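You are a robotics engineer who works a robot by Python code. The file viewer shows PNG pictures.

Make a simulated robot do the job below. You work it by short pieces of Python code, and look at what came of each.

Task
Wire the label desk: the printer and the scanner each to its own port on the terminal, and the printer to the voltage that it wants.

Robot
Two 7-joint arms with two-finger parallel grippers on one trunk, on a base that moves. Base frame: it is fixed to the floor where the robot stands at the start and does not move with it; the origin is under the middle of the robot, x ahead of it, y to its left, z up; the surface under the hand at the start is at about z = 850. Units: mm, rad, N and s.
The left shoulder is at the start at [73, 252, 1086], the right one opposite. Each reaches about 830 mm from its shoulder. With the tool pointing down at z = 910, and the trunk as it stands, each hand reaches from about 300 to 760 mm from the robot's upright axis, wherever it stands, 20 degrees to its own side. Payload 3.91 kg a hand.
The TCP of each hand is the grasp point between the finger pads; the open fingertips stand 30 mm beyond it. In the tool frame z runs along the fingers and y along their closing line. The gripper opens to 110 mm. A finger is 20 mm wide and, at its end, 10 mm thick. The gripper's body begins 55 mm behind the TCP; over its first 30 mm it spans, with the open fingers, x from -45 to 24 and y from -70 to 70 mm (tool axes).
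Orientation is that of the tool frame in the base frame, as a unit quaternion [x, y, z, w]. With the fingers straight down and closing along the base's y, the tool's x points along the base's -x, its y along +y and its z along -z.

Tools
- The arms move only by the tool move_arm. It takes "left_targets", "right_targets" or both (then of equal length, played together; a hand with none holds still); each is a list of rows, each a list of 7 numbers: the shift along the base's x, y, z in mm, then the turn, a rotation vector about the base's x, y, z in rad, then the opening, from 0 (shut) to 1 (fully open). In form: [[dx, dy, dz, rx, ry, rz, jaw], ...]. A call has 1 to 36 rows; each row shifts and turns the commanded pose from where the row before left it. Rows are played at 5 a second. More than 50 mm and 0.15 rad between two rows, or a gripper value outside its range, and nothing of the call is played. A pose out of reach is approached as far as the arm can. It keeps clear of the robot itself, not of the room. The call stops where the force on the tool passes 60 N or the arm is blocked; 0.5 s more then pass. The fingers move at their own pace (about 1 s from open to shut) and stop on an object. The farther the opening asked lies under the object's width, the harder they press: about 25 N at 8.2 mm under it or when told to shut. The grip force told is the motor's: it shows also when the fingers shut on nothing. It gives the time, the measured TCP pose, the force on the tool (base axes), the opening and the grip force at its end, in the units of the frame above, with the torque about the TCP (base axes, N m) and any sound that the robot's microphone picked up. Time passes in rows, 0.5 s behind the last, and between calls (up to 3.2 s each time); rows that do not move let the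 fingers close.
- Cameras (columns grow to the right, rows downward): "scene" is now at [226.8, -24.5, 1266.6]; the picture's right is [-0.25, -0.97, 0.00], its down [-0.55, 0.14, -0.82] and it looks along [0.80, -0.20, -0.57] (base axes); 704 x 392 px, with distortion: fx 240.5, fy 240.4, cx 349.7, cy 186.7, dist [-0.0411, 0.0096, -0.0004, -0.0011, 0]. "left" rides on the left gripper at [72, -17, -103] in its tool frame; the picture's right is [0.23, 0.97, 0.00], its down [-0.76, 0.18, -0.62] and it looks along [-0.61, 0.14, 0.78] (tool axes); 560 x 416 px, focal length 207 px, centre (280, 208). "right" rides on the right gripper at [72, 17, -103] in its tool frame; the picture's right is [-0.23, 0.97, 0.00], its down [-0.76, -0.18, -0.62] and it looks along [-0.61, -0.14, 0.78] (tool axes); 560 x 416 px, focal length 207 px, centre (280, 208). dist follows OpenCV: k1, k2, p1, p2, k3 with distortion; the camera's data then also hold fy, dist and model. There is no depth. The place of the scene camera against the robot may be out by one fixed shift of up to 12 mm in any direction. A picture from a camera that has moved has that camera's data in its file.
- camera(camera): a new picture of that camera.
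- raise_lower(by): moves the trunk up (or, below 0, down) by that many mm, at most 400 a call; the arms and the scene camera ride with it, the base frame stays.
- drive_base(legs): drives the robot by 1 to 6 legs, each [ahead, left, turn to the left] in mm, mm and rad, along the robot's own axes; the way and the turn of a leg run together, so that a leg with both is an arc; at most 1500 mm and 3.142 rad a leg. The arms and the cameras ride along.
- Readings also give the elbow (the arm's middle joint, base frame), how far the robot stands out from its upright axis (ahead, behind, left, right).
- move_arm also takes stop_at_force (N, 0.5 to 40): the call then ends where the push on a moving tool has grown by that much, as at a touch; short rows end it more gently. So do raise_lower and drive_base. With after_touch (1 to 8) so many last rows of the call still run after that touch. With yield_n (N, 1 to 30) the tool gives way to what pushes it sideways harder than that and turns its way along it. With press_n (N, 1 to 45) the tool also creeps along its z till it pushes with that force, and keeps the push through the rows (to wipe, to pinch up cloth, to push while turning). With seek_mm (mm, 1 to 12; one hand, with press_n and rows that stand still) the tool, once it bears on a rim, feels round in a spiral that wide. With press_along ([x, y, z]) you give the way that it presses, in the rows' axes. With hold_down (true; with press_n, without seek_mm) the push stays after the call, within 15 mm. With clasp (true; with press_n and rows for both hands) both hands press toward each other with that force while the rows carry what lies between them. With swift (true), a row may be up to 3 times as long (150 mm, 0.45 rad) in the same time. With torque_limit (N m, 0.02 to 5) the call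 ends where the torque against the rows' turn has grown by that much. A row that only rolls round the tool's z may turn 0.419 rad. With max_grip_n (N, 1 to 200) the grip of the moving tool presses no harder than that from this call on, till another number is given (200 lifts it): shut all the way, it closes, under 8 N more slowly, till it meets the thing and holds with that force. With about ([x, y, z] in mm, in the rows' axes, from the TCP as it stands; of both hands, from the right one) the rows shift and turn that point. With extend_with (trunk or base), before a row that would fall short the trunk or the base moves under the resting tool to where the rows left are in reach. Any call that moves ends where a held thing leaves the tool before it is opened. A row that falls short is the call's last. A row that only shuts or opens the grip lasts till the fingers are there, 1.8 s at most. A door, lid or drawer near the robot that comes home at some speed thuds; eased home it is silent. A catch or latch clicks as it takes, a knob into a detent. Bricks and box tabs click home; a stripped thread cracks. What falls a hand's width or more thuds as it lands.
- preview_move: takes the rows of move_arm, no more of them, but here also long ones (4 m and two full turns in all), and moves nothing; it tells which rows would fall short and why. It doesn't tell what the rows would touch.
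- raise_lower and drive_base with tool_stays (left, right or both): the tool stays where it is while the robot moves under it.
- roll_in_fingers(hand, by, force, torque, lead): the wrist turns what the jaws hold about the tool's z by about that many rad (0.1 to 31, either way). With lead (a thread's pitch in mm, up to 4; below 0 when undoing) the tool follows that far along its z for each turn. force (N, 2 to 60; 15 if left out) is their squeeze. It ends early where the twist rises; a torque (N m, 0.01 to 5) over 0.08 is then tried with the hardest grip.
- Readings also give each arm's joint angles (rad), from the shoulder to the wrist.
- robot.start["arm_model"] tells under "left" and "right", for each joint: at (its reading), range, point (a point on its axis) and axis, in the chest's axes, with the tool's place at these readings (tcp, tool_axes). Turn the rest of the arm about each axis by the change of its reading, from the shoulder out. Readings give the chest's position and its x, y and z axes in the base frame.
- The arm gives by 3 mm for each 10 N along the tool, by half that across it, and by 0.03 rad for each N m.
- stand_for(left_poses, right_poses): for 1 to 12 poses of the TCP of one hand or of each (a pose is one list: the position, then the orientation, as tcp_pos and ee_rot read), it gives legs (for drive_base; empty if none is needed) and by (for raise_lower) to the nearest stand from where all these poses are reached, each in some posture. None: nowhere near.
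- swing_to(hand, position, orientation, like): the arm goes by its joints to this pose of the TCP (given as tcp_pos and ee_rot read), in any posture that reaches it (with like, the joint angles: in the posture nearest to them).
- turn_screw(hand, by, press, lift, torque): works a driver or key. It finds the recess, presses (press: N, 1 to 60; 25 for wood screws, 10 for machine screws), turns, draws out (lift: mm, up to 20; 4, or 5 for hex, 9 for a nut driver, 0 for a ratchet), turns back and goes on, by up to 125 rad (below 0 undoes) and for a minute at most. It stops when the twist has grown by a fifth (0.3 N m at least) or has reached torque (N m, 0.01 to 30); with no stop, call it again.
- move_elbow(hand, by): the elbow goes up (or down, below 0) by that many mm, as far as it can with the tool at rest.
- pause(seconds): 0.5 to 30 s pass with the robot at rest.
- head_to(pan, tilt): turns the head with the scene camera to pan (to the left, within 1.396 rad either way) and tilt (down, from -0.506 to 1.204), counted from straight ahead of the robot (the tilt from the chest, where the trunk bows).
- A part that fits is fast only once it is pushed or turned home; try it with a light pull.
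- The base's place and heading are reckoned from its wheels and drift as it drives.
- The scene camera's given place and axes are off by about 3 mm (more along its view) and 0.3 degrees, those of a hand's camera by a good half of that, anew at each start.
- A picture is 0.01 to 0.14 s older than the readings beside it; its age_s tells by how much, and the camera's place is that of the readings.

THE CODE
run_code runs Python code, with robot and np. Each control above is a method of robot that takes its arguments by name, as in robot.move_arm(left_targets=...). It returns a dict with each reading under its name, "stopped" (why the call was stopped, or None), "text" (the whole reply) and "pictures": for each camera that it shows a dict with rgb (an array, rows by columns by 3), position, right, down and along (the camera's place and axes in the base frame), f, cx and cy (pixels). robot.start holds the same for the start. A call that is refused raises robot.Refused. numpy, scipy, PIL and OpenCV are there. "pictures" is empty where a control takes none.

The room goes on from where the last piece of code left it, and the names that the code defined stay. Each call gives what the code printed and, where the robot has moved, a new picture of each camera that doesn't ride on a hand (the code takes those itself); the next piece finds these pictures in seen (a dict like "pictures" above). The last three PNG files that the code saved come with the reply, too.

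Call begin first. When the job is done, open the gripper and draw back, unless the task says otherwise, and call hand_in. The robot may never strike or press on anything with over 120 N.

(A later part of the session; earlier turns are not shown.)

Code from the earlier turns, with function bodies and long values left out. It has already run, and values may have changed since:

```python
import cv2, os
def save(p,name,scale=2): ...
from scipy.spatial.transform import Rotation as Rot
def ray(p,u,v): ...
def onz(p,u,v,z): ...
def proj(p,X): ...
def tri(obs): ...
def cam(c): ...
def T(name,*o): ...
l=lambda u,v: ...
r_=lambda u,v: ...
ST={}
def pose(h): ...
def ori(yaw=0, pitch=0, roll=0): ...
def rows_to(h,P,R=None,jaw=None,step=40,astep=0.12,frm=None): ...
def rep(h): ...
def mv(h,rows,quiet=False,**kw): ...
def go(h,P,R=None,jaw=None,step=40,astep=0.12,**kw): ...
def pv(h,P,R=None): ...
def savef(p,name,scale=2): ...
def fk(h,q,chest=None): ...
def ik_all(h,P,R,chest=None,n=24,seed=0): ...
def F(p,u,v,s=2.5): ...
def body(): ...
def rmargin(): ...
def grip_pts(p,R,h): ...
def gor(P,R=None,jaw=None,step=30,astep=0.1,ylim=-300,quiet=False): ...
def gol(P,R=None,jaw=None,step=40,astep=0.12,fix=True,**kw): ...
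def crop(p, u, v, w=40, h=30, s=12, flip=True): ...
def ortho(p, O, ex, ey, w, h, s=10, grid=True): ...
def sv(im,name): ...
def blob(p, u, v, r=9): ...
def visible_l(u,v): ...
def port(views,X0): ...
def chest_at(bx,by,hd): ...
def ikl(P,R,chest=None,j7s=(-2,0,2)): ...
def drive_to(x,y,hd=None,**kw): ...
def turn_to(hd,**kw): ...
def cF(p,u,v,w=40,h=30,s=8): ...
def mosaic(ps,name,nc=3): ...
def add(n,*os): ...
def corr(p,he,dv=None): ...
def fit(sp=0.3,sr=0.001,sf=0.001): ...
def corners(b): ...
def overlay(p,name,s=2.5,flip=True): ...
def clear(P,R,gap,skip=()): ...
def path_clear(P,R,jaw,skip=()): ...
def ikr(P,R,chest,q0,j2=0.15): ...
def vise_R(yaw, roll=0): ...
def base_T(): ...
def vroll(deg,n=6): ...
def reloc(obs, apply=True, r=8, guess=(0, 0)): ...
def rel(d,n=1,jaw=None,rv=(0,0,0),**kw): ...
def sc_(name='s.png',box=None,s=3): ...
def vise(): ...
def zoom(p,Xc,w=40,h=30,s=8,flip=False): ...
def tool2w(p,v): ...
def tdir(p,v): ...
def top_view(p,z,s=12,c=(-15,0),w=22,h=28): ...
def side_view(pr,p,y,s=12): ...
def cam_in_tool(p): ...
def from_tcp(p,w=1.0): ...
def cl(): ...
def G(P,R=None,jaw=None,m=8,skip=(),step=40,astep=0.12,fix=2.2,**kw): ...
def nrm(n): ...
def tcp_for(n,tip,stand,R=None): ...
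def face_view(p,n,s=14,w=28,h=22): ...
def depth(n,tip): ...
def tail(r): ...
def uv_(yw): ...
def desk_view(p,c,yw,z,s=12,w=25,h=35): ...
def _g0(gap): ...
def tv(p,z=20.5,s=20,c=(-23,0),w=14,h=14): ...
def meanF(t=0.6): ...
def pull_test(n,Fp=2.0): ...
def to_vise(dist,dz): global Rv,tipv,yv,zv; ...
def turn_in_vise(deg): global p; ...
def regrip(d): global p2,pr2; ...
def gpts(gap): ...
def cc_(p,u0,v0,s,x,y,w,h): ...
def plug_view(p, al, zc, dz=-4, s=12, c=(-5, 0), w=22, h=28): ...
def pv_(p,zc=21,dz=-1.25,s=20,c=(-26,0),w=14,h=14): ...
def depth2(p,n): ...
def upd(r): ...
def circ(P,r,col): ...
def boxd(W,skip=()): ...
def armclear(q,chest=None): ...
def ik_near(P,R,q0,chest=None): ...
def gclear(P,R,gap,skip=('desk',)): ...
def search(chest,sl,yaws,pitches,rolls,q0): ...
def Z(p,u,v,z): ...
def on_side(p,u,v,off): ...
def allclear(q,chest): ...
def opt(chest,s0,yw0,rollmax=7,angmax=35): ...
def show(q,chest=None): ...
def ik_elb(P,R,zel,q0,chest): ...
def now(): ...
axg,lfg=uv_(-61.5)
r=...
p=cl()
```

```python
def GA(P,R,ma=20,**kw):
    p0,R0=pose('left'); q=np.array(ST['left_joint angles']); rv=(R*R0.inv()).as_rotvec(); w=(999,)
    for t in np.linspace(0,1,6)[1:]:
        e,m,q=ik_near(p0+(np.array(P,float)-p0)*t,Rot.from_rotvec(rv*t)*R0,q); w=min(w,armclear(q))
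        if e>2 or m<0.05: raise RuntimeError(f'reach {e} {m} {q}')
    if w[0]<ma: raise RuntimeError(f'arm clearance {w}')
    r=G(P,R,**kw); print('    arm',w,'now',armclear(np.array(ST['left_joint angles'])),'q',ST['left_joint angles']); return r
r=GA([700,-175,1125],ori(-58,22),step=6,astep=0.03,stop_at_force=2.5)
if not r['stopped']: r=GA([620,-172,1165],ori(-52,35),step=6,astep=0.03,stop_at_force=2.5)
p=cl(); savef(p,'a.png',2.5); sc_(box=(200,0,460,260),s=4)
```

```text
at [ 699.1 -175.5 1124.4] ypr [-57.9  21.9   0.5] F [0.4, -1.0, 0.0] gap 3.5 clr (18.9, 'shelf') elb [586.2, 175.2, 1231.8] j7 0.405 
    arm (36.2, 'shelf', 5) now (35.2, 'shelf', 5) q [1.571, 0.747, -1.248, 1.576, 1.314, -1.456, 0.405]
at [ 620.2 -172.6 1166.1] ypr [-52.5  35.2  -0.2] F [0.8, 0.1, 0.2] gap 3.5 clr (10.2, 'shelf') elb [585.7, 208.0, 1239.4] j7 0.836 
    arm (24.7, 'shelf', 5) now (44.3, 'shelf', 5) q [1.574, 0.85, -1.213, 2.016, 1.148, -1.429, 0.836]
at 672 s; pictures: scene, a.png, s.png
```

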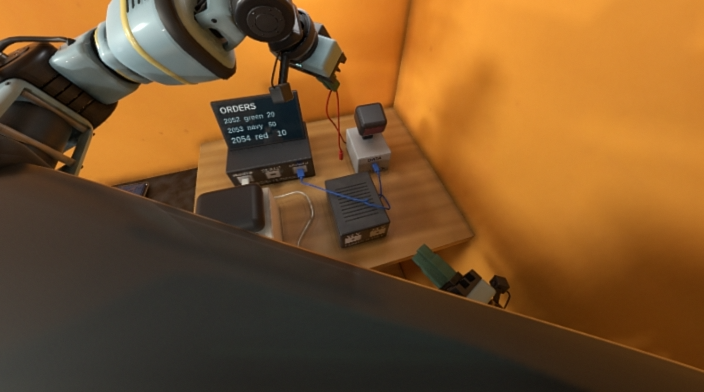

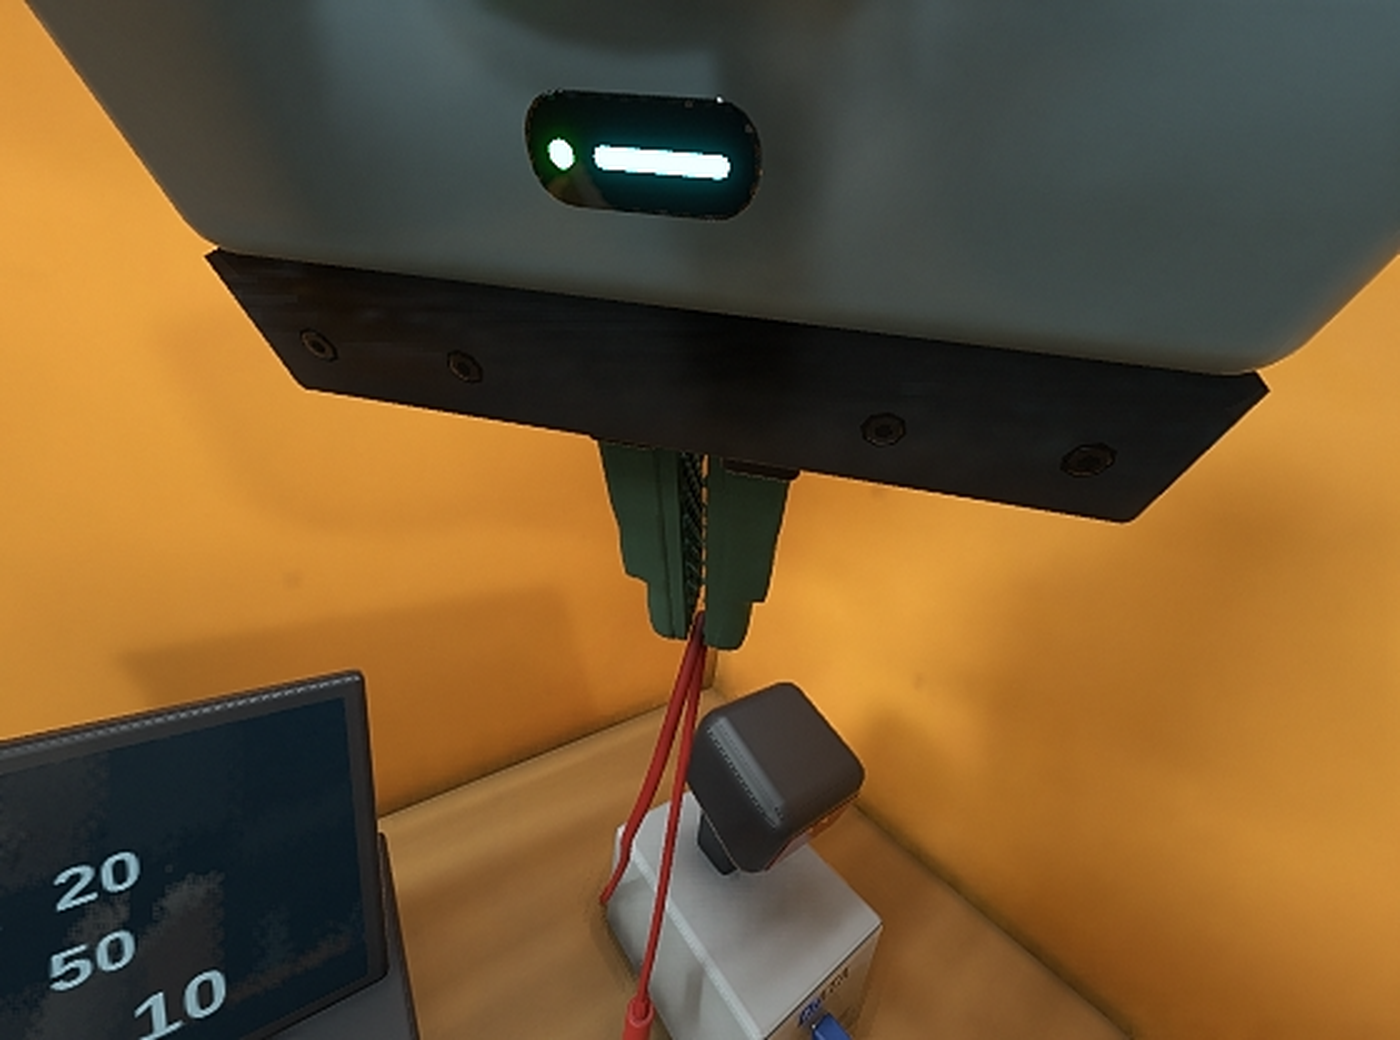

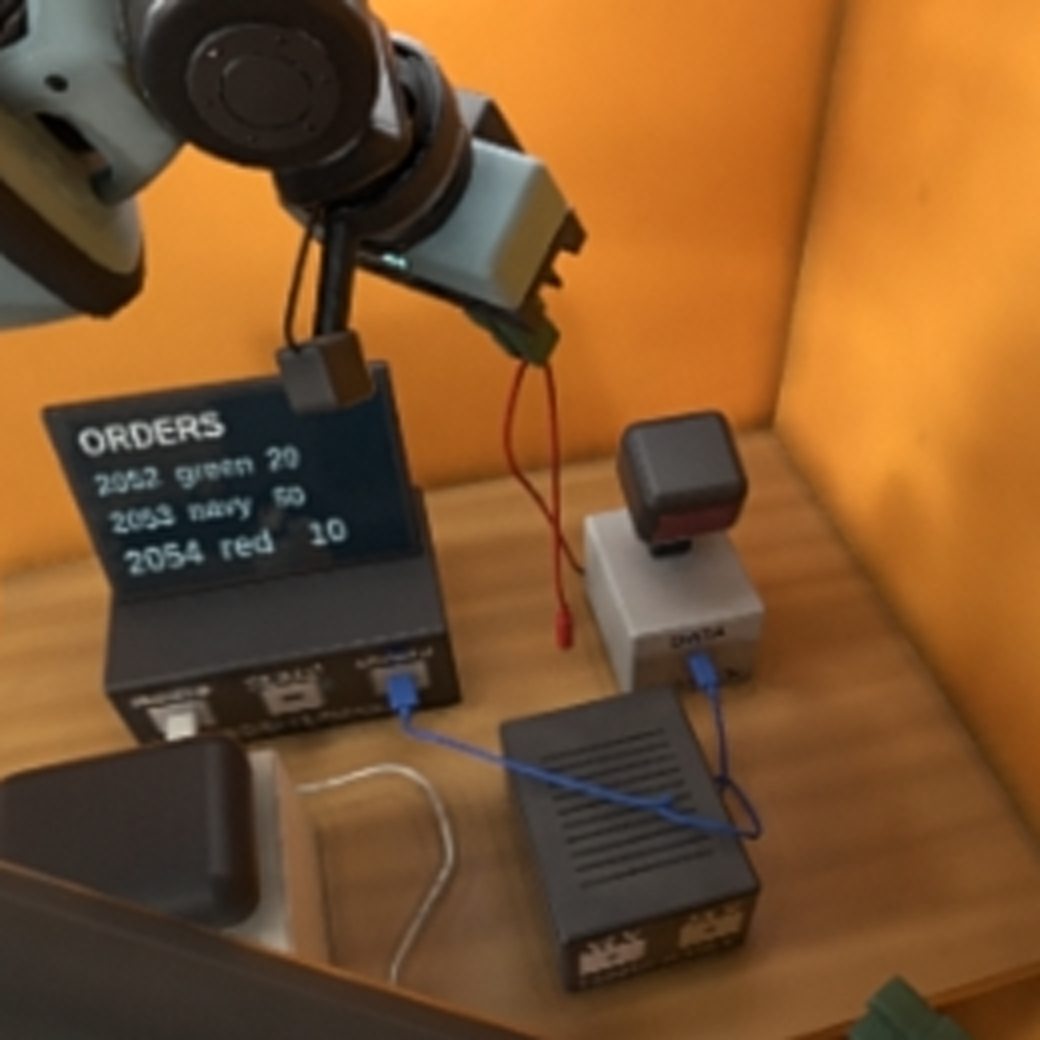

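```python
r=GA([585,-160,1215],ori(-50,45),step=5,astep=0.03,stop_at_force=2.5)
sc_(box=(200,0,460,260),s=4); p=cl(); savef(p,'a.png',2.5)
q=np.array(ST['left_joint angles'])
for P,R in [([580,-170,1290],ori(-50,52)),([570,-175,1360],ori(-50,58)),([470,-330,1360],ori(-60,58)),([470,-340,1150],ori(-60,30))]:
    e,m,q=ik_near(np.array(P,float),R,q); print(P,round(e,1),round(m,2),q.round(2),armclear(q),clear(P,R,4),fk('left',q)[2][[3,5]].round(0).tolist())
```

```text
at [ 584.1 -158.1 1215.4] ypr [-49.8  44.9   0.1] F [0.5, -1.1, -1.3] gap 3.5 clr (51.6, 'shelf') elb [586.4, 220.0, 1252.0] j7 1.023 
    arm (49.7, 'shelf', 5) now (68.5, 'shelf', 3) q [1.618, 0.885, -1.15, 2.218, 1.059, -1.489, 1.023]
[580, -170, 1290] 0.0 0.33 [ 1.73  0.84 -1.09  2.18  1.08 -1.52  1.02] (53.9, 'shelf', 1) [(52.6, 'shelf'), (234.3, 'head'), (256.5, 'scr3')] [[585.0, 207.0, 1280.0], [484.0, -55.0, 1407.0]]
[570, -175, 1360] 0.0 0.38 [ 1.84  0.78 -1.03  2.13  1.11 -1.57  1.01] (37.3, 'shelf', 0) [(48.0, 'shelf'), (261.6, 'wallR'), (286.7, 'wallB')] [[584.0, 191.0, 1310.0], [466.0, -52.0, 1461.0]]
[470, -330, 1360] 0.0 0.64 [ 2.12  0.37 -1.4   1.87  1.12 -1.33  1.19] (38.9, 'shelf', 0) [(102.2, 'wallR'), (130.6, 'shelf'), (321.4, 'head')] [[546.0, 67.0, 1393.0], [389.0, -190.0, 1461.0]]
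[470, -340, 1150] 0.0 0.67 [ 1.85  0.27 -1.58  1.76  1.25 -1.33  1.12] (55.8, 'shelf', 0) [(95.1, 'wallR'), (157.3, 'head'), (164.6, 'shelf')] [[554.0, 21.0, 1308.0], [422.0, -258.0, 1315.0]]
at 681 s; pictures: scene, s.png, a.png
```

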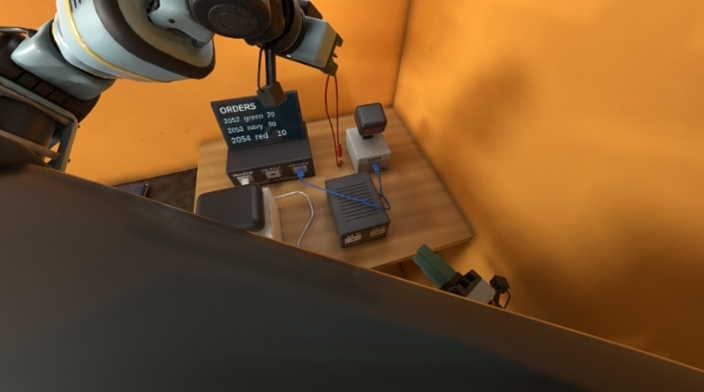

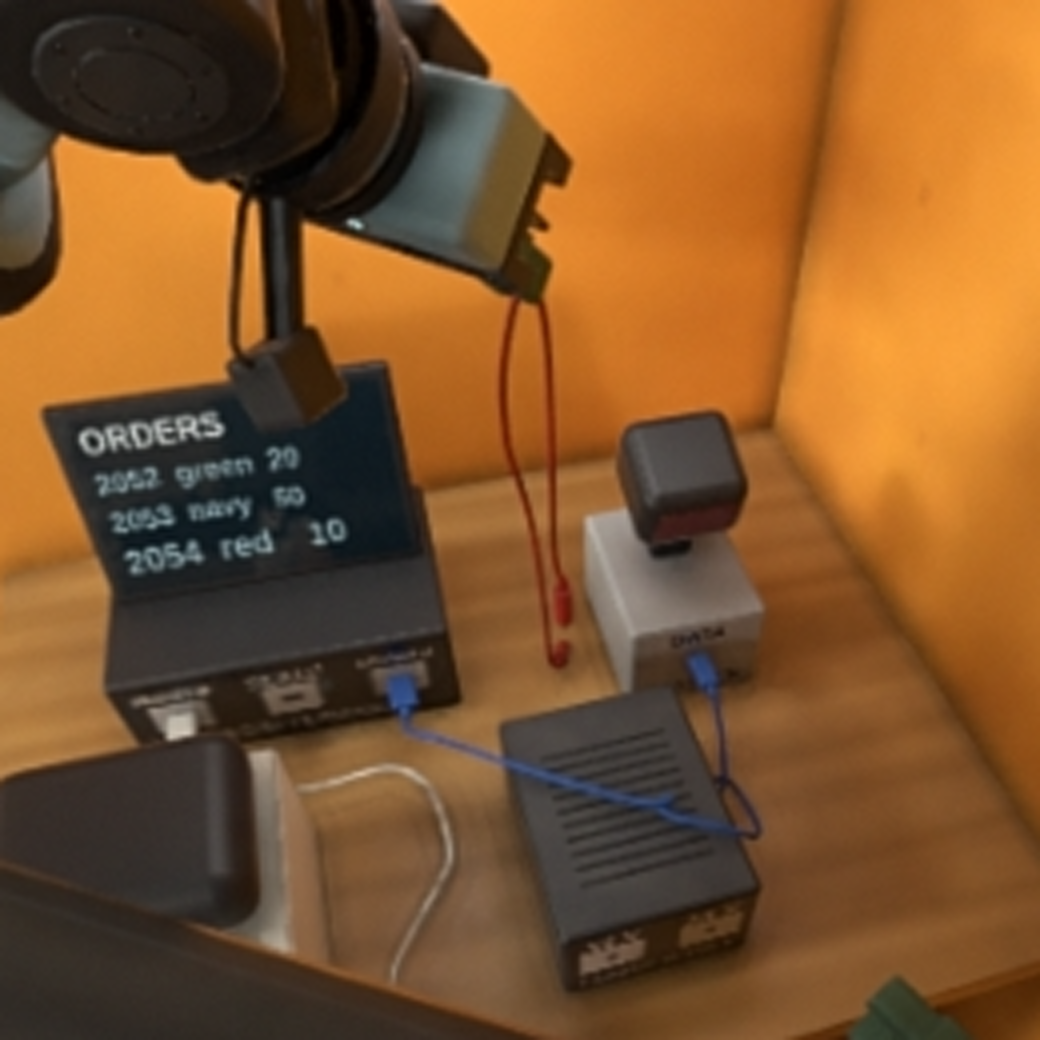

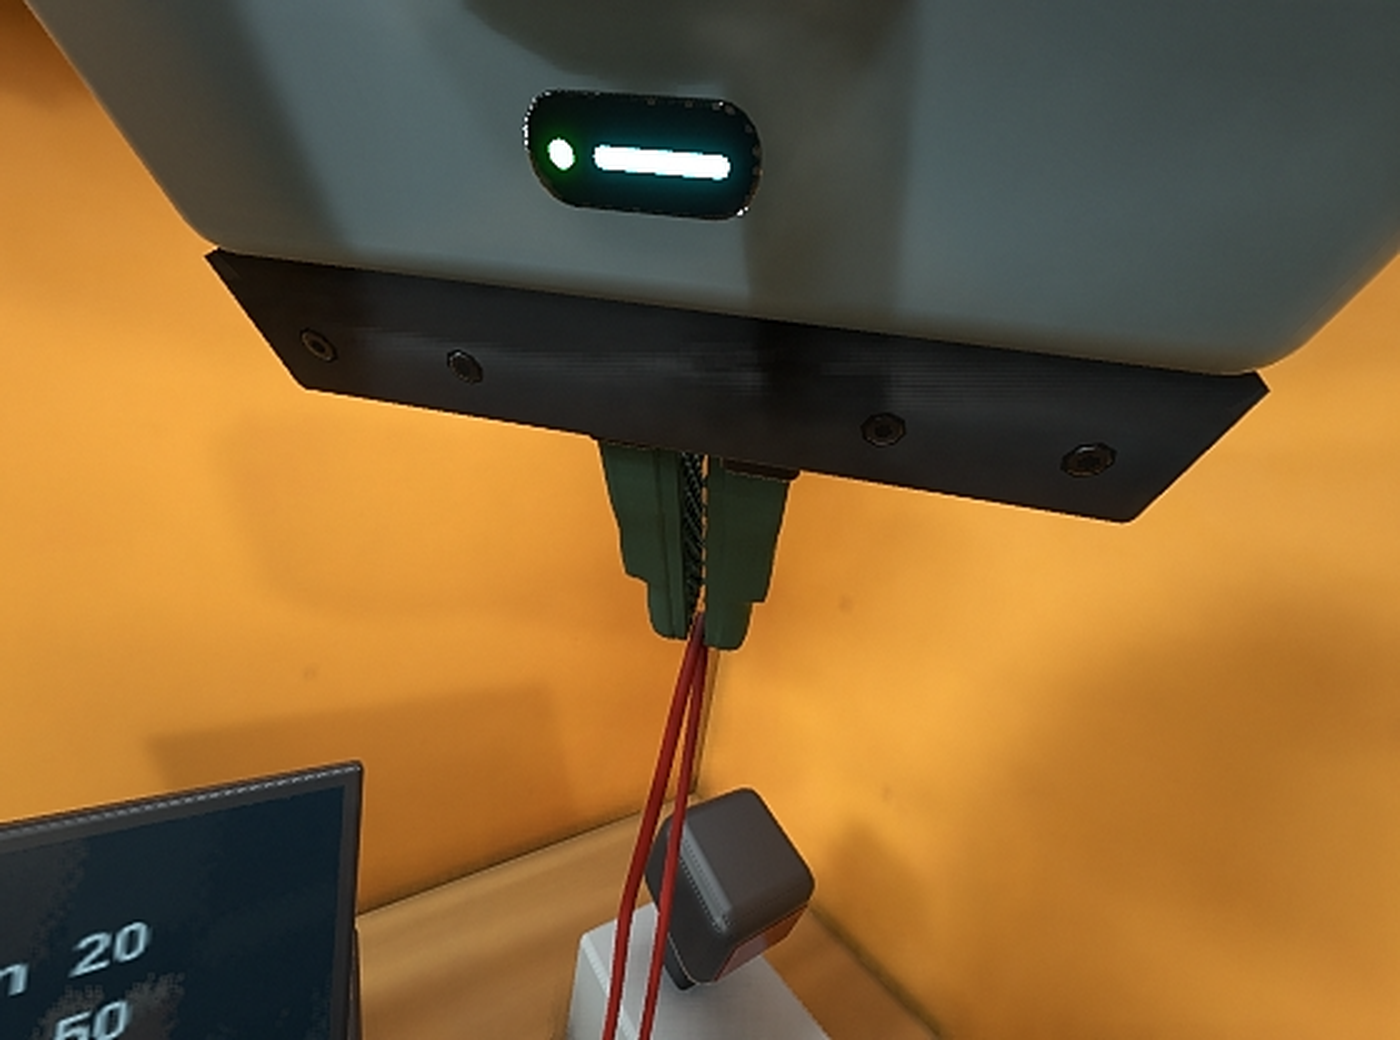

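```python
r=GA([578,-165,1285],ori(-50,53),step=5,astep=0.03,stop_at_force=2.5)
if not r['stopped']: r=GA([565,-170,1355],ori(-52,60),step=5,astep=0.03,stop_at_force=2.5)
sc_(box=(200,0,460,260),s=4); pr=cam('right'); sv(cv2.resize(pr['rgb'],None,fx=2,fy=2,interpolation=cv2.INTER_CUBIC),'a.png')
```

```text
at [ 578.9 -163.8 1284.3] ypr [-50.2  52.9  -0. ] F [-0.4, 0.1, 0.6] gap 3.5 clr (58.7, 'shelf') elb [582.6, 215.7, 1273.9] j7 1.026 
    arm (58.5, 'shelf', 1) now (58.0, 'shelf', 1) q [1.717, 0.862, -1.089, 2.215, 1.066, -1.504, 1.026]
at [ 564.7 -168.  1355.6] ypr [-52.   60.2  -0. ] F [-0.3, 0.1, -0.8] gap 3.5 clr (45.8, 'shelf') elb [583.3, 206.7, 1302.7] j7 1.012 
    arm (42.5, 'shelf', 0) now (41.8, 'shelf', 0) q [1.827, 0.822, -1.025, 2.19, 1.091, -1.52, 1.012]
at 691 s; pictures: scene, s.png, a.png
```

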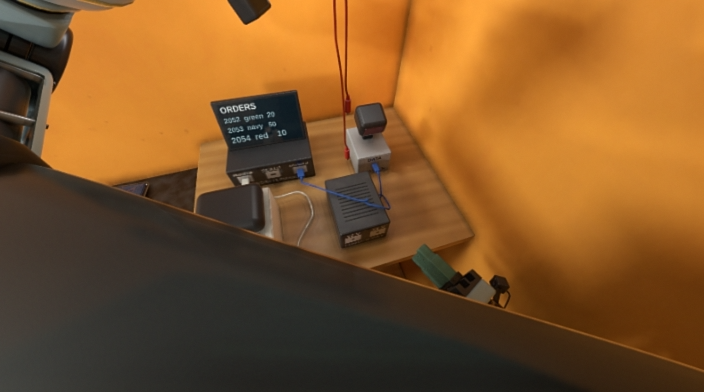

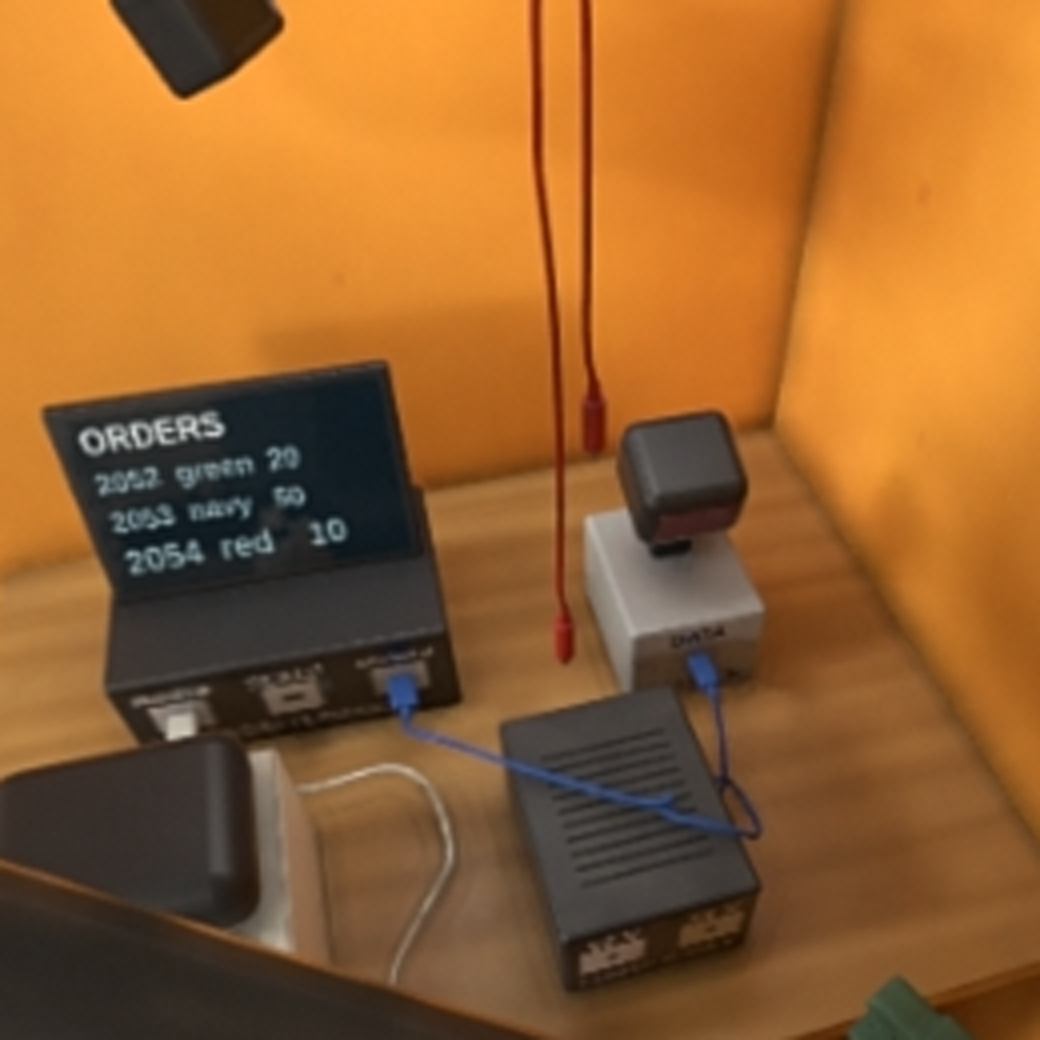

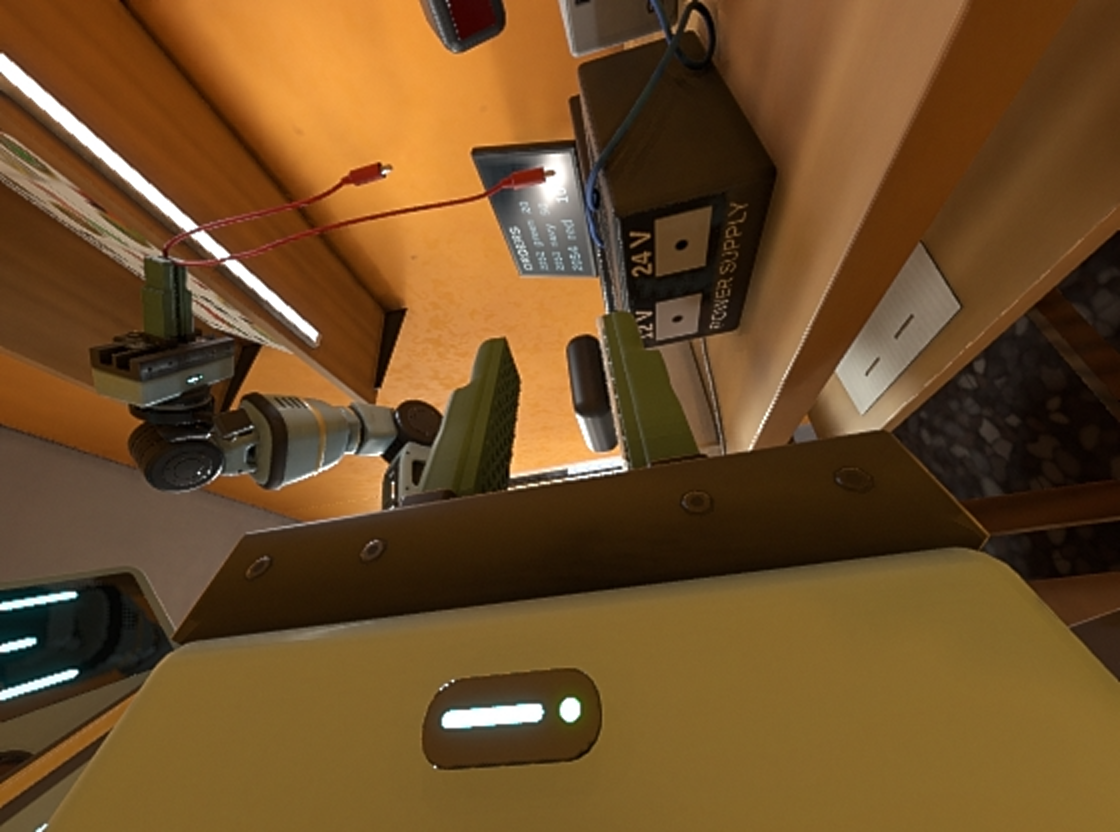

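```python
ps=cam('scene')
print('long tip',tri([(ps,200+566/4,668/4),(pr,556/2,174/2)]),'short tip',tri([(ps,200+594/4,464/4),(pr,393/2,168/2)]), 'fingertips',pose('left')[0]+pose('left')[1].apply([0,0,30]))
r=GA([530,-250,1352],ori(-56,60),step=6,astep=0.03,stop_at_force=2.5)
if not r['stopped']: r=GA([505,-335,1340],ori(-62,58),step=6,astep=0.03,stop_at_force=2.5)
if not r['stopped']: r=GA([505,-340,1270],ori(-62,48),step=6,astep=0.03,stop_at_force=2.5)
sc_(box=(260,60,520,300),s=4); pr=cam('right'); sv(cv2.resize(pr['rgb'],None,fx=2,fy=2,interpolation=cv2.INTER_CUBIC),'a.png')
```

```text
long tip (array([ 568.02, -177.18,  960.36]), [[0.3, -0.4], [0.5, 0.6]]) short tip (array([ 589.8 , -204.82, 1094.85]), [[0.9, -0.9], [1.4, 1.1]]) fingertips [ 580.74 -188.51 1340.7 ]
at [ 529.1 -248.4 1353. ] ypr [-56.2  59.6  -0.2] F [-0.1, 0.1, -0.2] gap 3.5 clr (54.8, 'shelf') elb [582.9, 121.4, 1315.8] j7 1.051 
    arm (33.6, 'shelf', 0) now (33.9, 'shelf', 0) q [1.845, 0.583, -1.101, 2.059, 1.011, -1.51, 1.051]
at [ 505.  -334.7 1339.9] ypr [-61.7  58.1  -0.2] F [0.0, -0.7, -0.5] gap 3.5 clr (80.7, 'shelf') elb [567.3, 54.5, 1316.6] j7 0.991 
    arm (34.4, 'shelf', 0) now (43.2, 'shelf', 0) q [1.845, 0.367, -1.169, 1.843, 0.965, -1.419, 0.991]
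at [ 506.6 -339.8 1269.2] ypr [-62.   47.9   0.2] F [0.4, 0.1, -0.9] gap 3.5 clr (92.7, 'shelf') elb [566.1, 44.8, 1287.0] j7 0.96 
    arm (45.8, 'shelf', 0) now (61.2, 'shelf', 0) q [1.761, 0.344, -1.218, 1.81, 1.014, -1.449, 0.96]
at 712 s; pictures: scene, s.png, a.png
```

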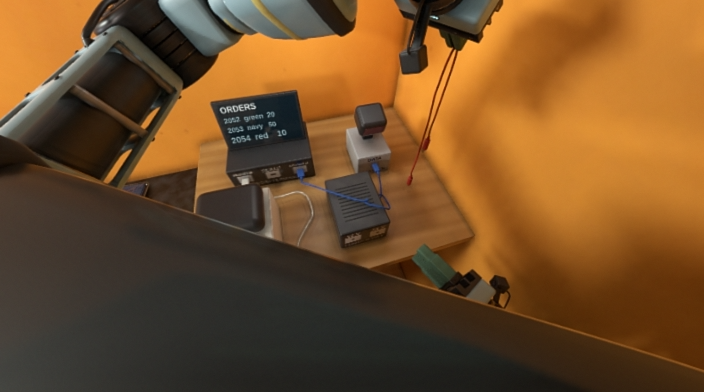

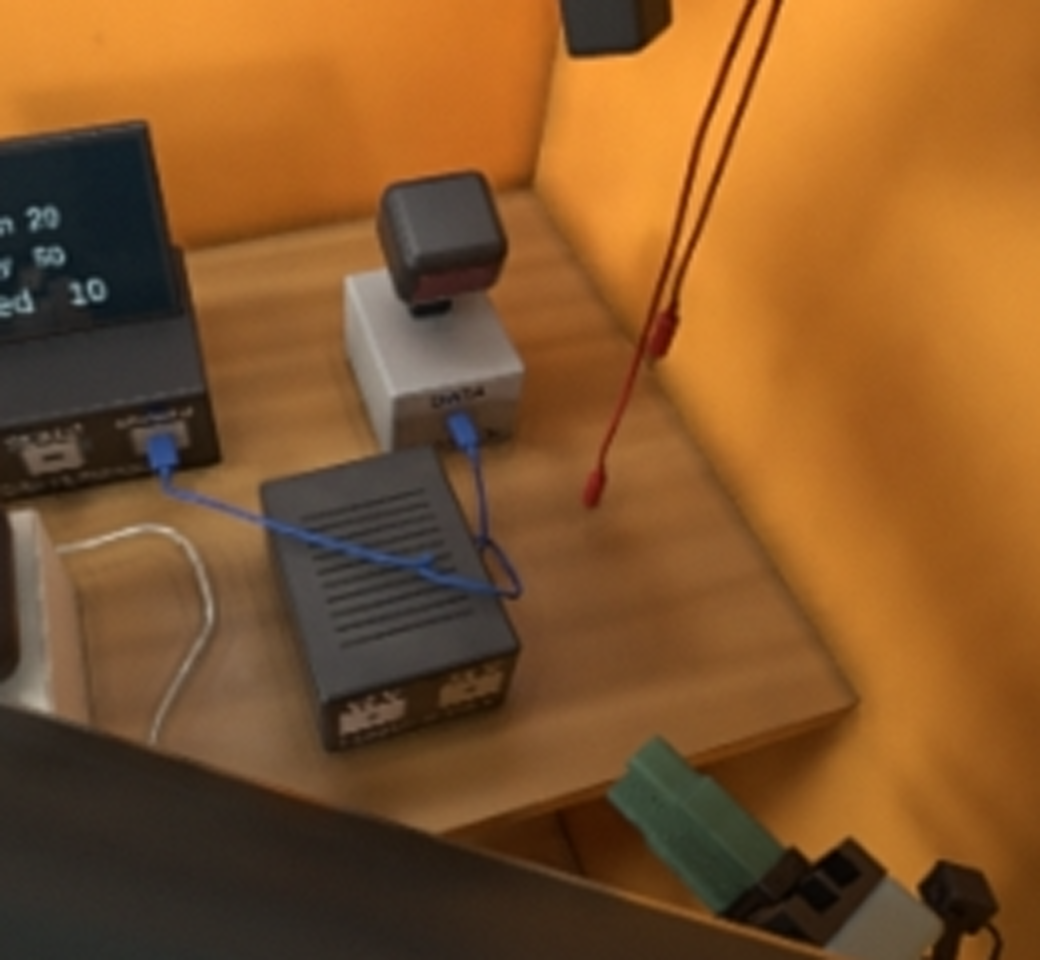

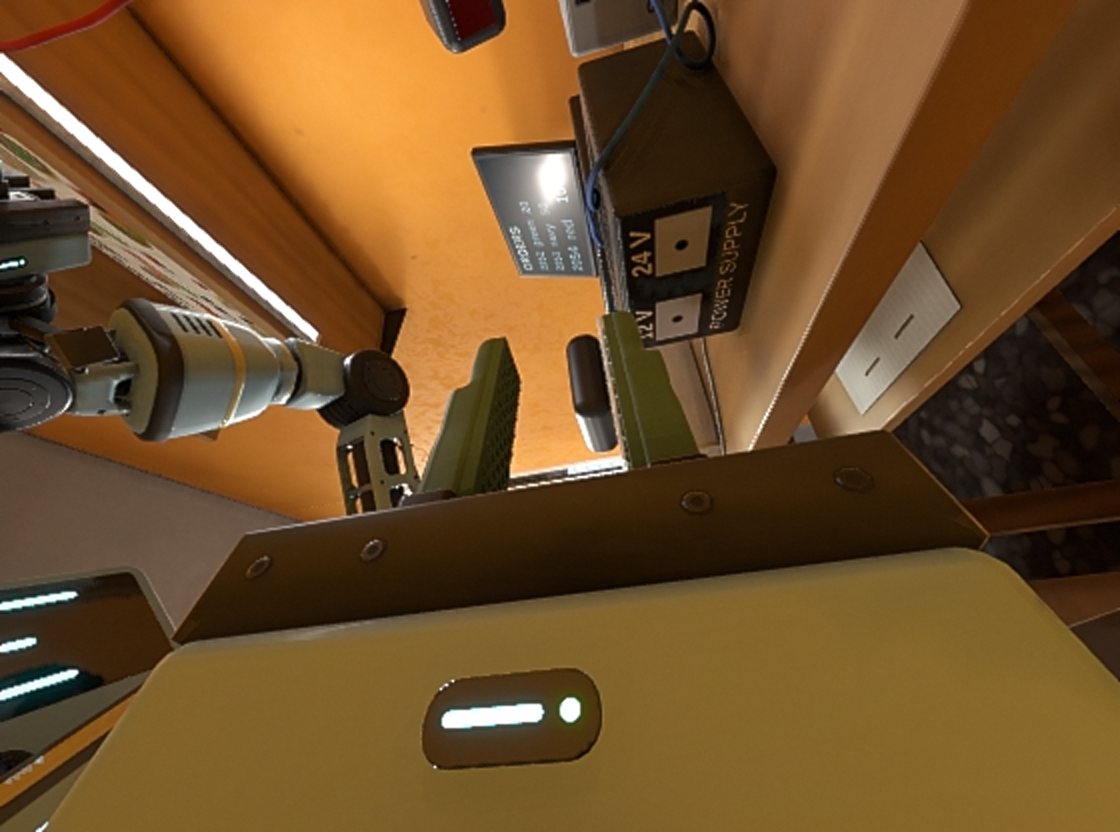

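```python
def GT(tip,R,**kw): return GA(np.array(tip,float)-R.apply([0,0,30]),R,**kw)
r=GT([545,-357,1240],ori(-60,45),step=5,astep=0.03,stop_at_force=2.5)
r=GT([540,-357,1228],ori(-60,45),step=3,astep=0.03,stop_at_force=2.5)
r=GT([490,-348,1195],ori(-58,40),step=5,astep=0.03,stop_at_force=2.5)
r=GT([440,-352,1140],ori(-55,35),step=5,astep=0.03,stop_at_force=2.5)
sc_(box=(300,100,500,290),s=5)
```

```text
at [ 535.3 -338.1 1261.6] ypr [-59.8  44.7  -0. ] F [-0.6, 0.6, -0.5] gap 3.5 clr (83.5, 'shelf') elb [567.1, 48.6, 1288.0] j7 0.911 
    arm (61.3, 'shelf', 0) now (58.6, 'shelf', 0) q [1.772, 0.358, -1.236, 1.73, 1.063, -1.442, 0.911]
at [ 530.1 -339.8 1249.4] ypr [-59.8  44.8  -0. ] F [-0.1, 0.5, -0.6] gap 3.5 clr (88.4, 'shelf') elb [569.6, 49.7, 1281.7] j7 0.935 
    arm (59.7, 'shelf', 0) now (63.8, 'shelf', 0) q [1.751, 0.356, -1.246, 1.754, 1.038, -1.438, 0.935]
at [ 478.8 -333.4 1217.7] ypr [-58.3  40.2  -0.1] F [0.7, 0.2, 0.0] gap 3.5 clr (97.5, 'wallR') elb [563.9, 28.5, 1274.8] j7 1.091 
    arm (65.6, 'shelf', 0) now (74.5, 'shelf', 0) q [1.726, 0.297, -1.274, 1.848, 1.037, -1.546, 1.091]
at [ 428.9 -337.9 1164.4] ypr [-54.9  35.    0.1] F [-0.6, 0.4, -0.3] gap 3.5 clr (95.5, 'wallR') elb [542.5, -4.8, 1255.1] j7 1.262 
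    arm (79.6, 'shelf', 0) now (99.4, 'shelf', 0) q [1.67, 0.185, -1.353, 1.861, 1.011, -1.62, 1.262]
at 725 s; pictures: scene, s.png
```

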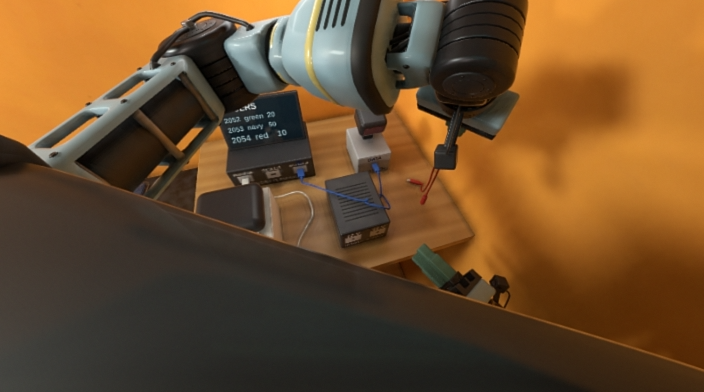

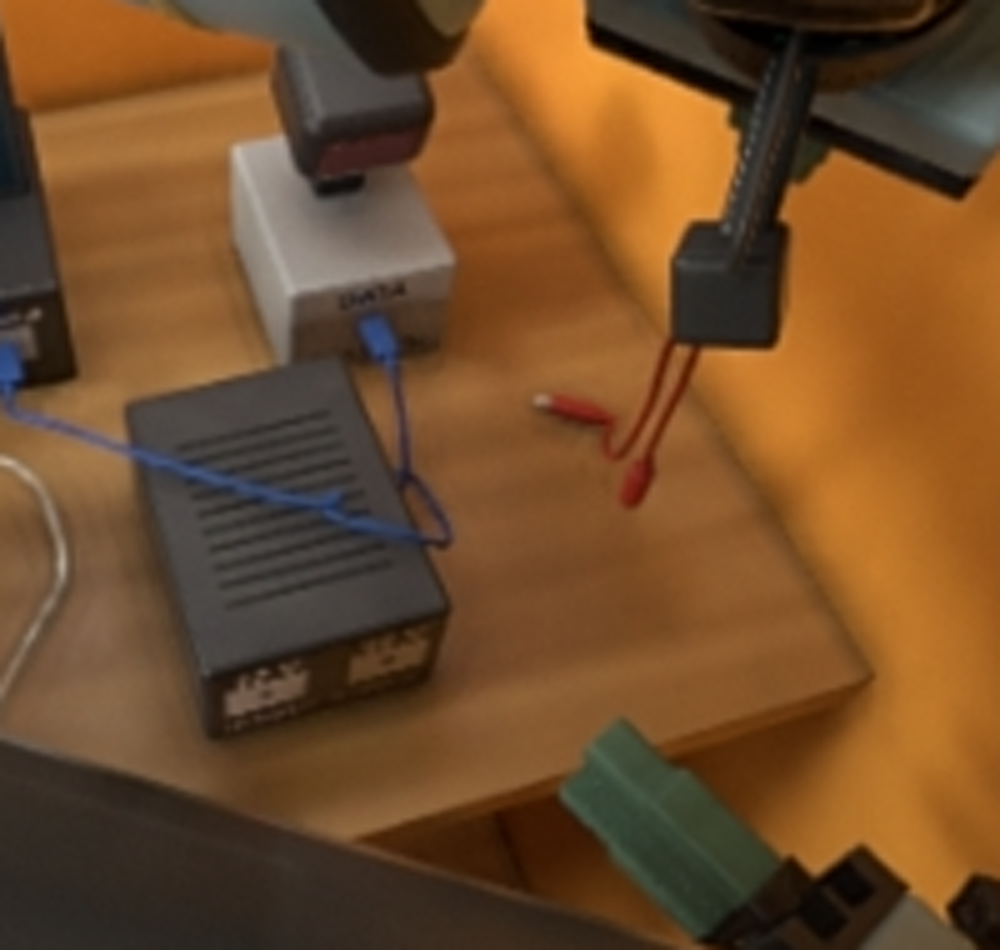

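```python
ps=cam('scene')
for nm,uv in [('tip',(536,402)),('rear',(612,420)),('bend',(616,456)),('blue loop',(405,480)),('PS corner',(437,672)),('desk corner',(870,678)),('edge',(350,836))]:
    print(nm,onz(ps,300+uv[0]/5-.4,100+uv[1]/5-.4,855 if nm in('tip','rear') else 851).round(0))
print('short',onz(ps,300+630/5,100+512/5,894).round(0))
```

```text
tip [ 544. -368.  855.]
rear [ 517. -405.  855.]
bend [ 496. -397.  851.]
blue loop [ 519. -274.  851.]
PS corner [ 405. -244.  851.]
desk corner [ 329. -455.  851.]
edge [ 341. -172.  851.]
short [ 437. -363.  894.]
at 729 s; pictures: none, as the robot has not moved
```

```python
r=GT([392,-285,1168],ori(-55,35),step=5,astep=0.03,stop_at_force=2.5)
r=GT([398,-340,1135],ori(-58,32),step=5,astep=0.03,stop_at_force=2.5)
r=GT([402,-372,1105],ori(-60,30),step=5,astep=0.03,stop_at_force=2.5)
p=cl(); savef(p,'a.png',2.5); sc_(box=(300,100,500,290),s=5)
```

```text
at [ 382.2 -271.1 1193.9] ypr [-54.9  34.9   0.2] F [-0.3, -0.1, -1.1] gap 3.5 clr (101.3, 'wallR') elb [550.1, 10.0, 1284.9] j7 1.477 
    arm (83.8, 'shelf', 0) now (69.4, 'shelf', 0) q [1.773, 0.241, -1.328, 2.133, 1.152, -1.73, 1.477]
at [ 387.3 -325.9 1159. ] ypr [-58.1  31.6   0.2] F [-0.3, -0.6, -0.8] gap 3.5 clr (106.0, 'wallR') elb [536.8, -16.1, 1266.8] j7 1.323 
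    arm (74.1, 'shelf', 0) now (93.3, 'shelf', 0) q [1.716, 0.15, -1.389, 1.922, 1.1, -1.621, 1.323]
at [ 394.3 -358.4 1132.1] ypr [-60.1  29.8  -0.2] F [1.0, -0.3, 0.6] gap 3.5 clr (73.8, 'wallR') elb [528.7, -28.4, 1255.6] j7 1.232 
    arm (97.5, 'shelf', 0) now (108.9, 'shelf', 0) q [1.679, 0.099, -1.438, 1.778, 1.084, -1.531, 1.232]
at 746 s; pictures: scene, a.png, s.png
```

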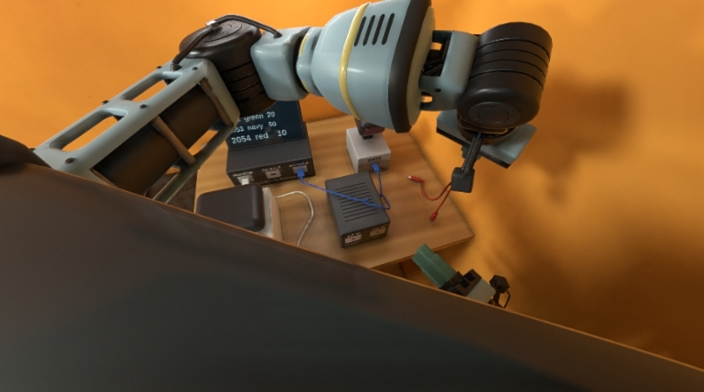

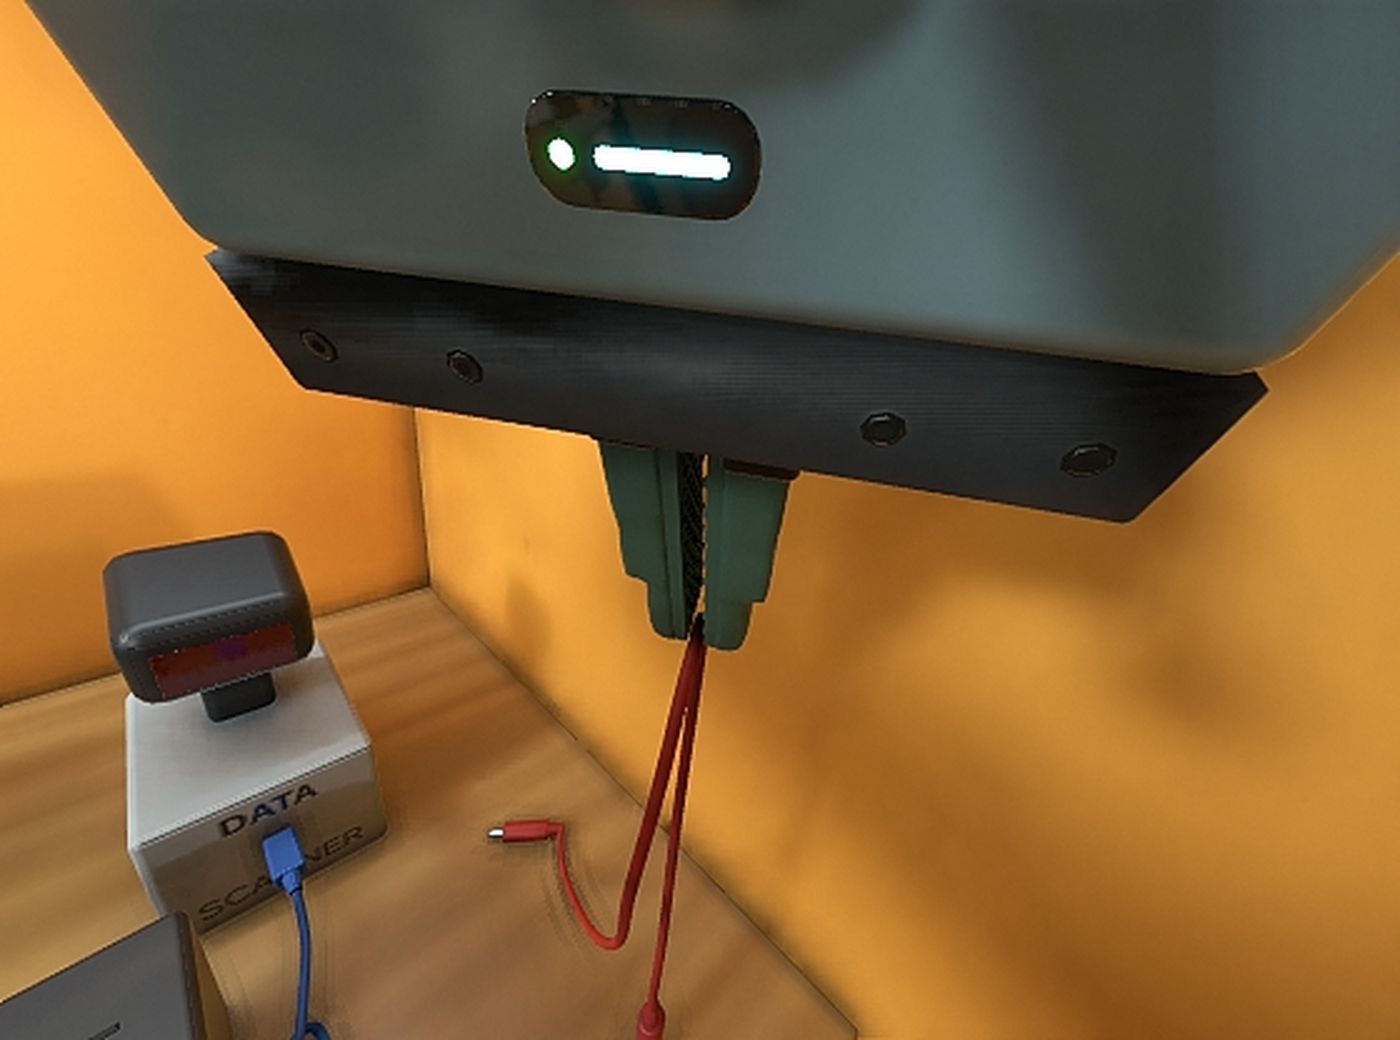

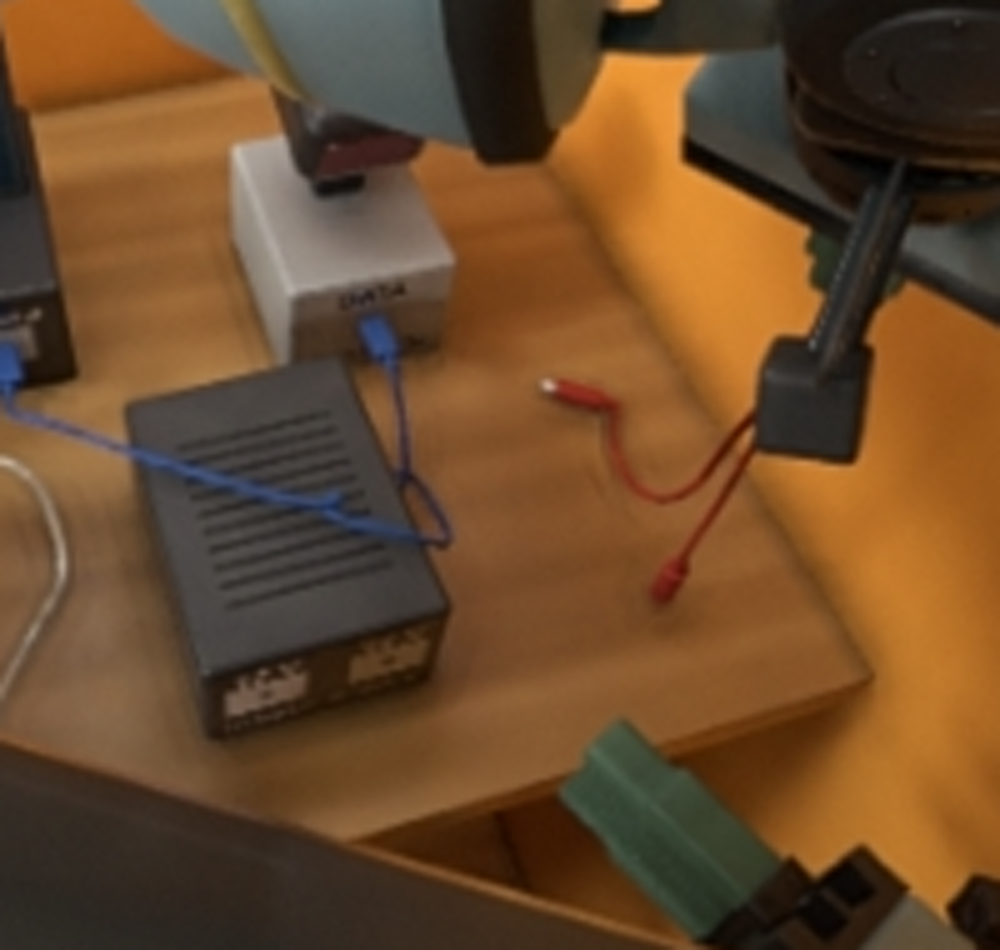

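```python
r=GT([480,-355,1190],ori(-60,38),step=6,astep=0.03,stop_at_force=2.5)
r=GT([520,-345,1245],ori(-60,45),step=6,astep=0.03,stop_at_force=2.5)
upd(robot.pause(seconds=3))
r=GT([520,-335,1231],ori(-60,45),step=3,astep=0.03,stop_at_force=2.5)
sc_(box=(300,100,500,290),s=5); ps=cam('scene'); im1=ps['rgb'][100:290,300:500]
r=GT([420,-320,1214],ori(-58,42),step=5,astep=0.03,stop_at_force=2.5); im2=cam('scene')['rgb'][100:290,300:500]
r=GT([395,-315,1170],ori(-56,36),step=4,astep=0.03,stop_at_force=2.5); im3=cam('scene')['rgb'][100:290,300:500]
sv(cv2.resize(np.hstack([im1,im2,im3]),None,fx=2.6,fy=2.6,interpolation=cv2.INTER_CUBIC),'s.png')
```

```text
at [ 470.5 -339.9 1213.5] ypr [-60.3  37.9  -0.1] F [-0.2, 1.2, -0.8] gap 3.5 clr (76.1, 'wallR') elb [558.2, 22.8, 1285.5] j7 1.068 
    arm (65.7, 'shelf', 0) now (68.1, 'shelf', 0) q [1.761, 0.278, -1.321, 1.805, 1.105, -1.504, 1.068]
at [ 509.6 -327.3 1264.7] ypr [-59.8  45.2   0.1] F [-0.1, -0.2, 0.3] gap 3.5 clr (97.6, 'wallR') elb [567.9, 54.5, 1300.9] j7 1.007 
    arm (50.0, 'shelf', 0) now (48.8, 'shelf', 0) q [1.815, 0.375, -1.272, 1.824, 1.084, -1.457, 1.007]
at [ 508.6 -316.  1252.6] ypr [-59.8  45.   -0.1] F [-0.4, -0.1, -0.5] gap 3.5 clr (106.6, 'shelf') elb [574.3, 64.8, 1294.2] j7 1.023 
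    arm (50.0, 'shelf', 0) now (51.9, 'shelf', 0) q [1.791, 0.408, -1.274, 1.876, 1.075, -1.456, 1.023]
at [ 410.5 -303.7 1236.6] ypr [-58.   41.9   0.3] F [0.6, 0.0, 0.1] gap 3.5 clr (118.3, 'shelf') elb [552.6, 20.8, 1305.1] j7 1.319 
    arm (52.7, 'shelf', 0) now (56.6, 'shelf', 0) q [1.819, 0.257, -1.302, 2.032, 1.087, -1.639, 1.319]
at [ 386.5 -299.5 1193. ] ypr [-56.3  36.   -0.2] F [-0.2, 0.3, -0.7] gap 3.5 clr (130.4, 'wallR') elb [545.0, 0.5, 1288.7] j7 1.421 
    arm (60.2, 'shelf', 0) now (72.8, 'shelf', 0) q [1.78, 0.204, -1.354, 2.047, 1.114, -1.67, 1.421]
at 772 s; pictures: scene, s.png
```

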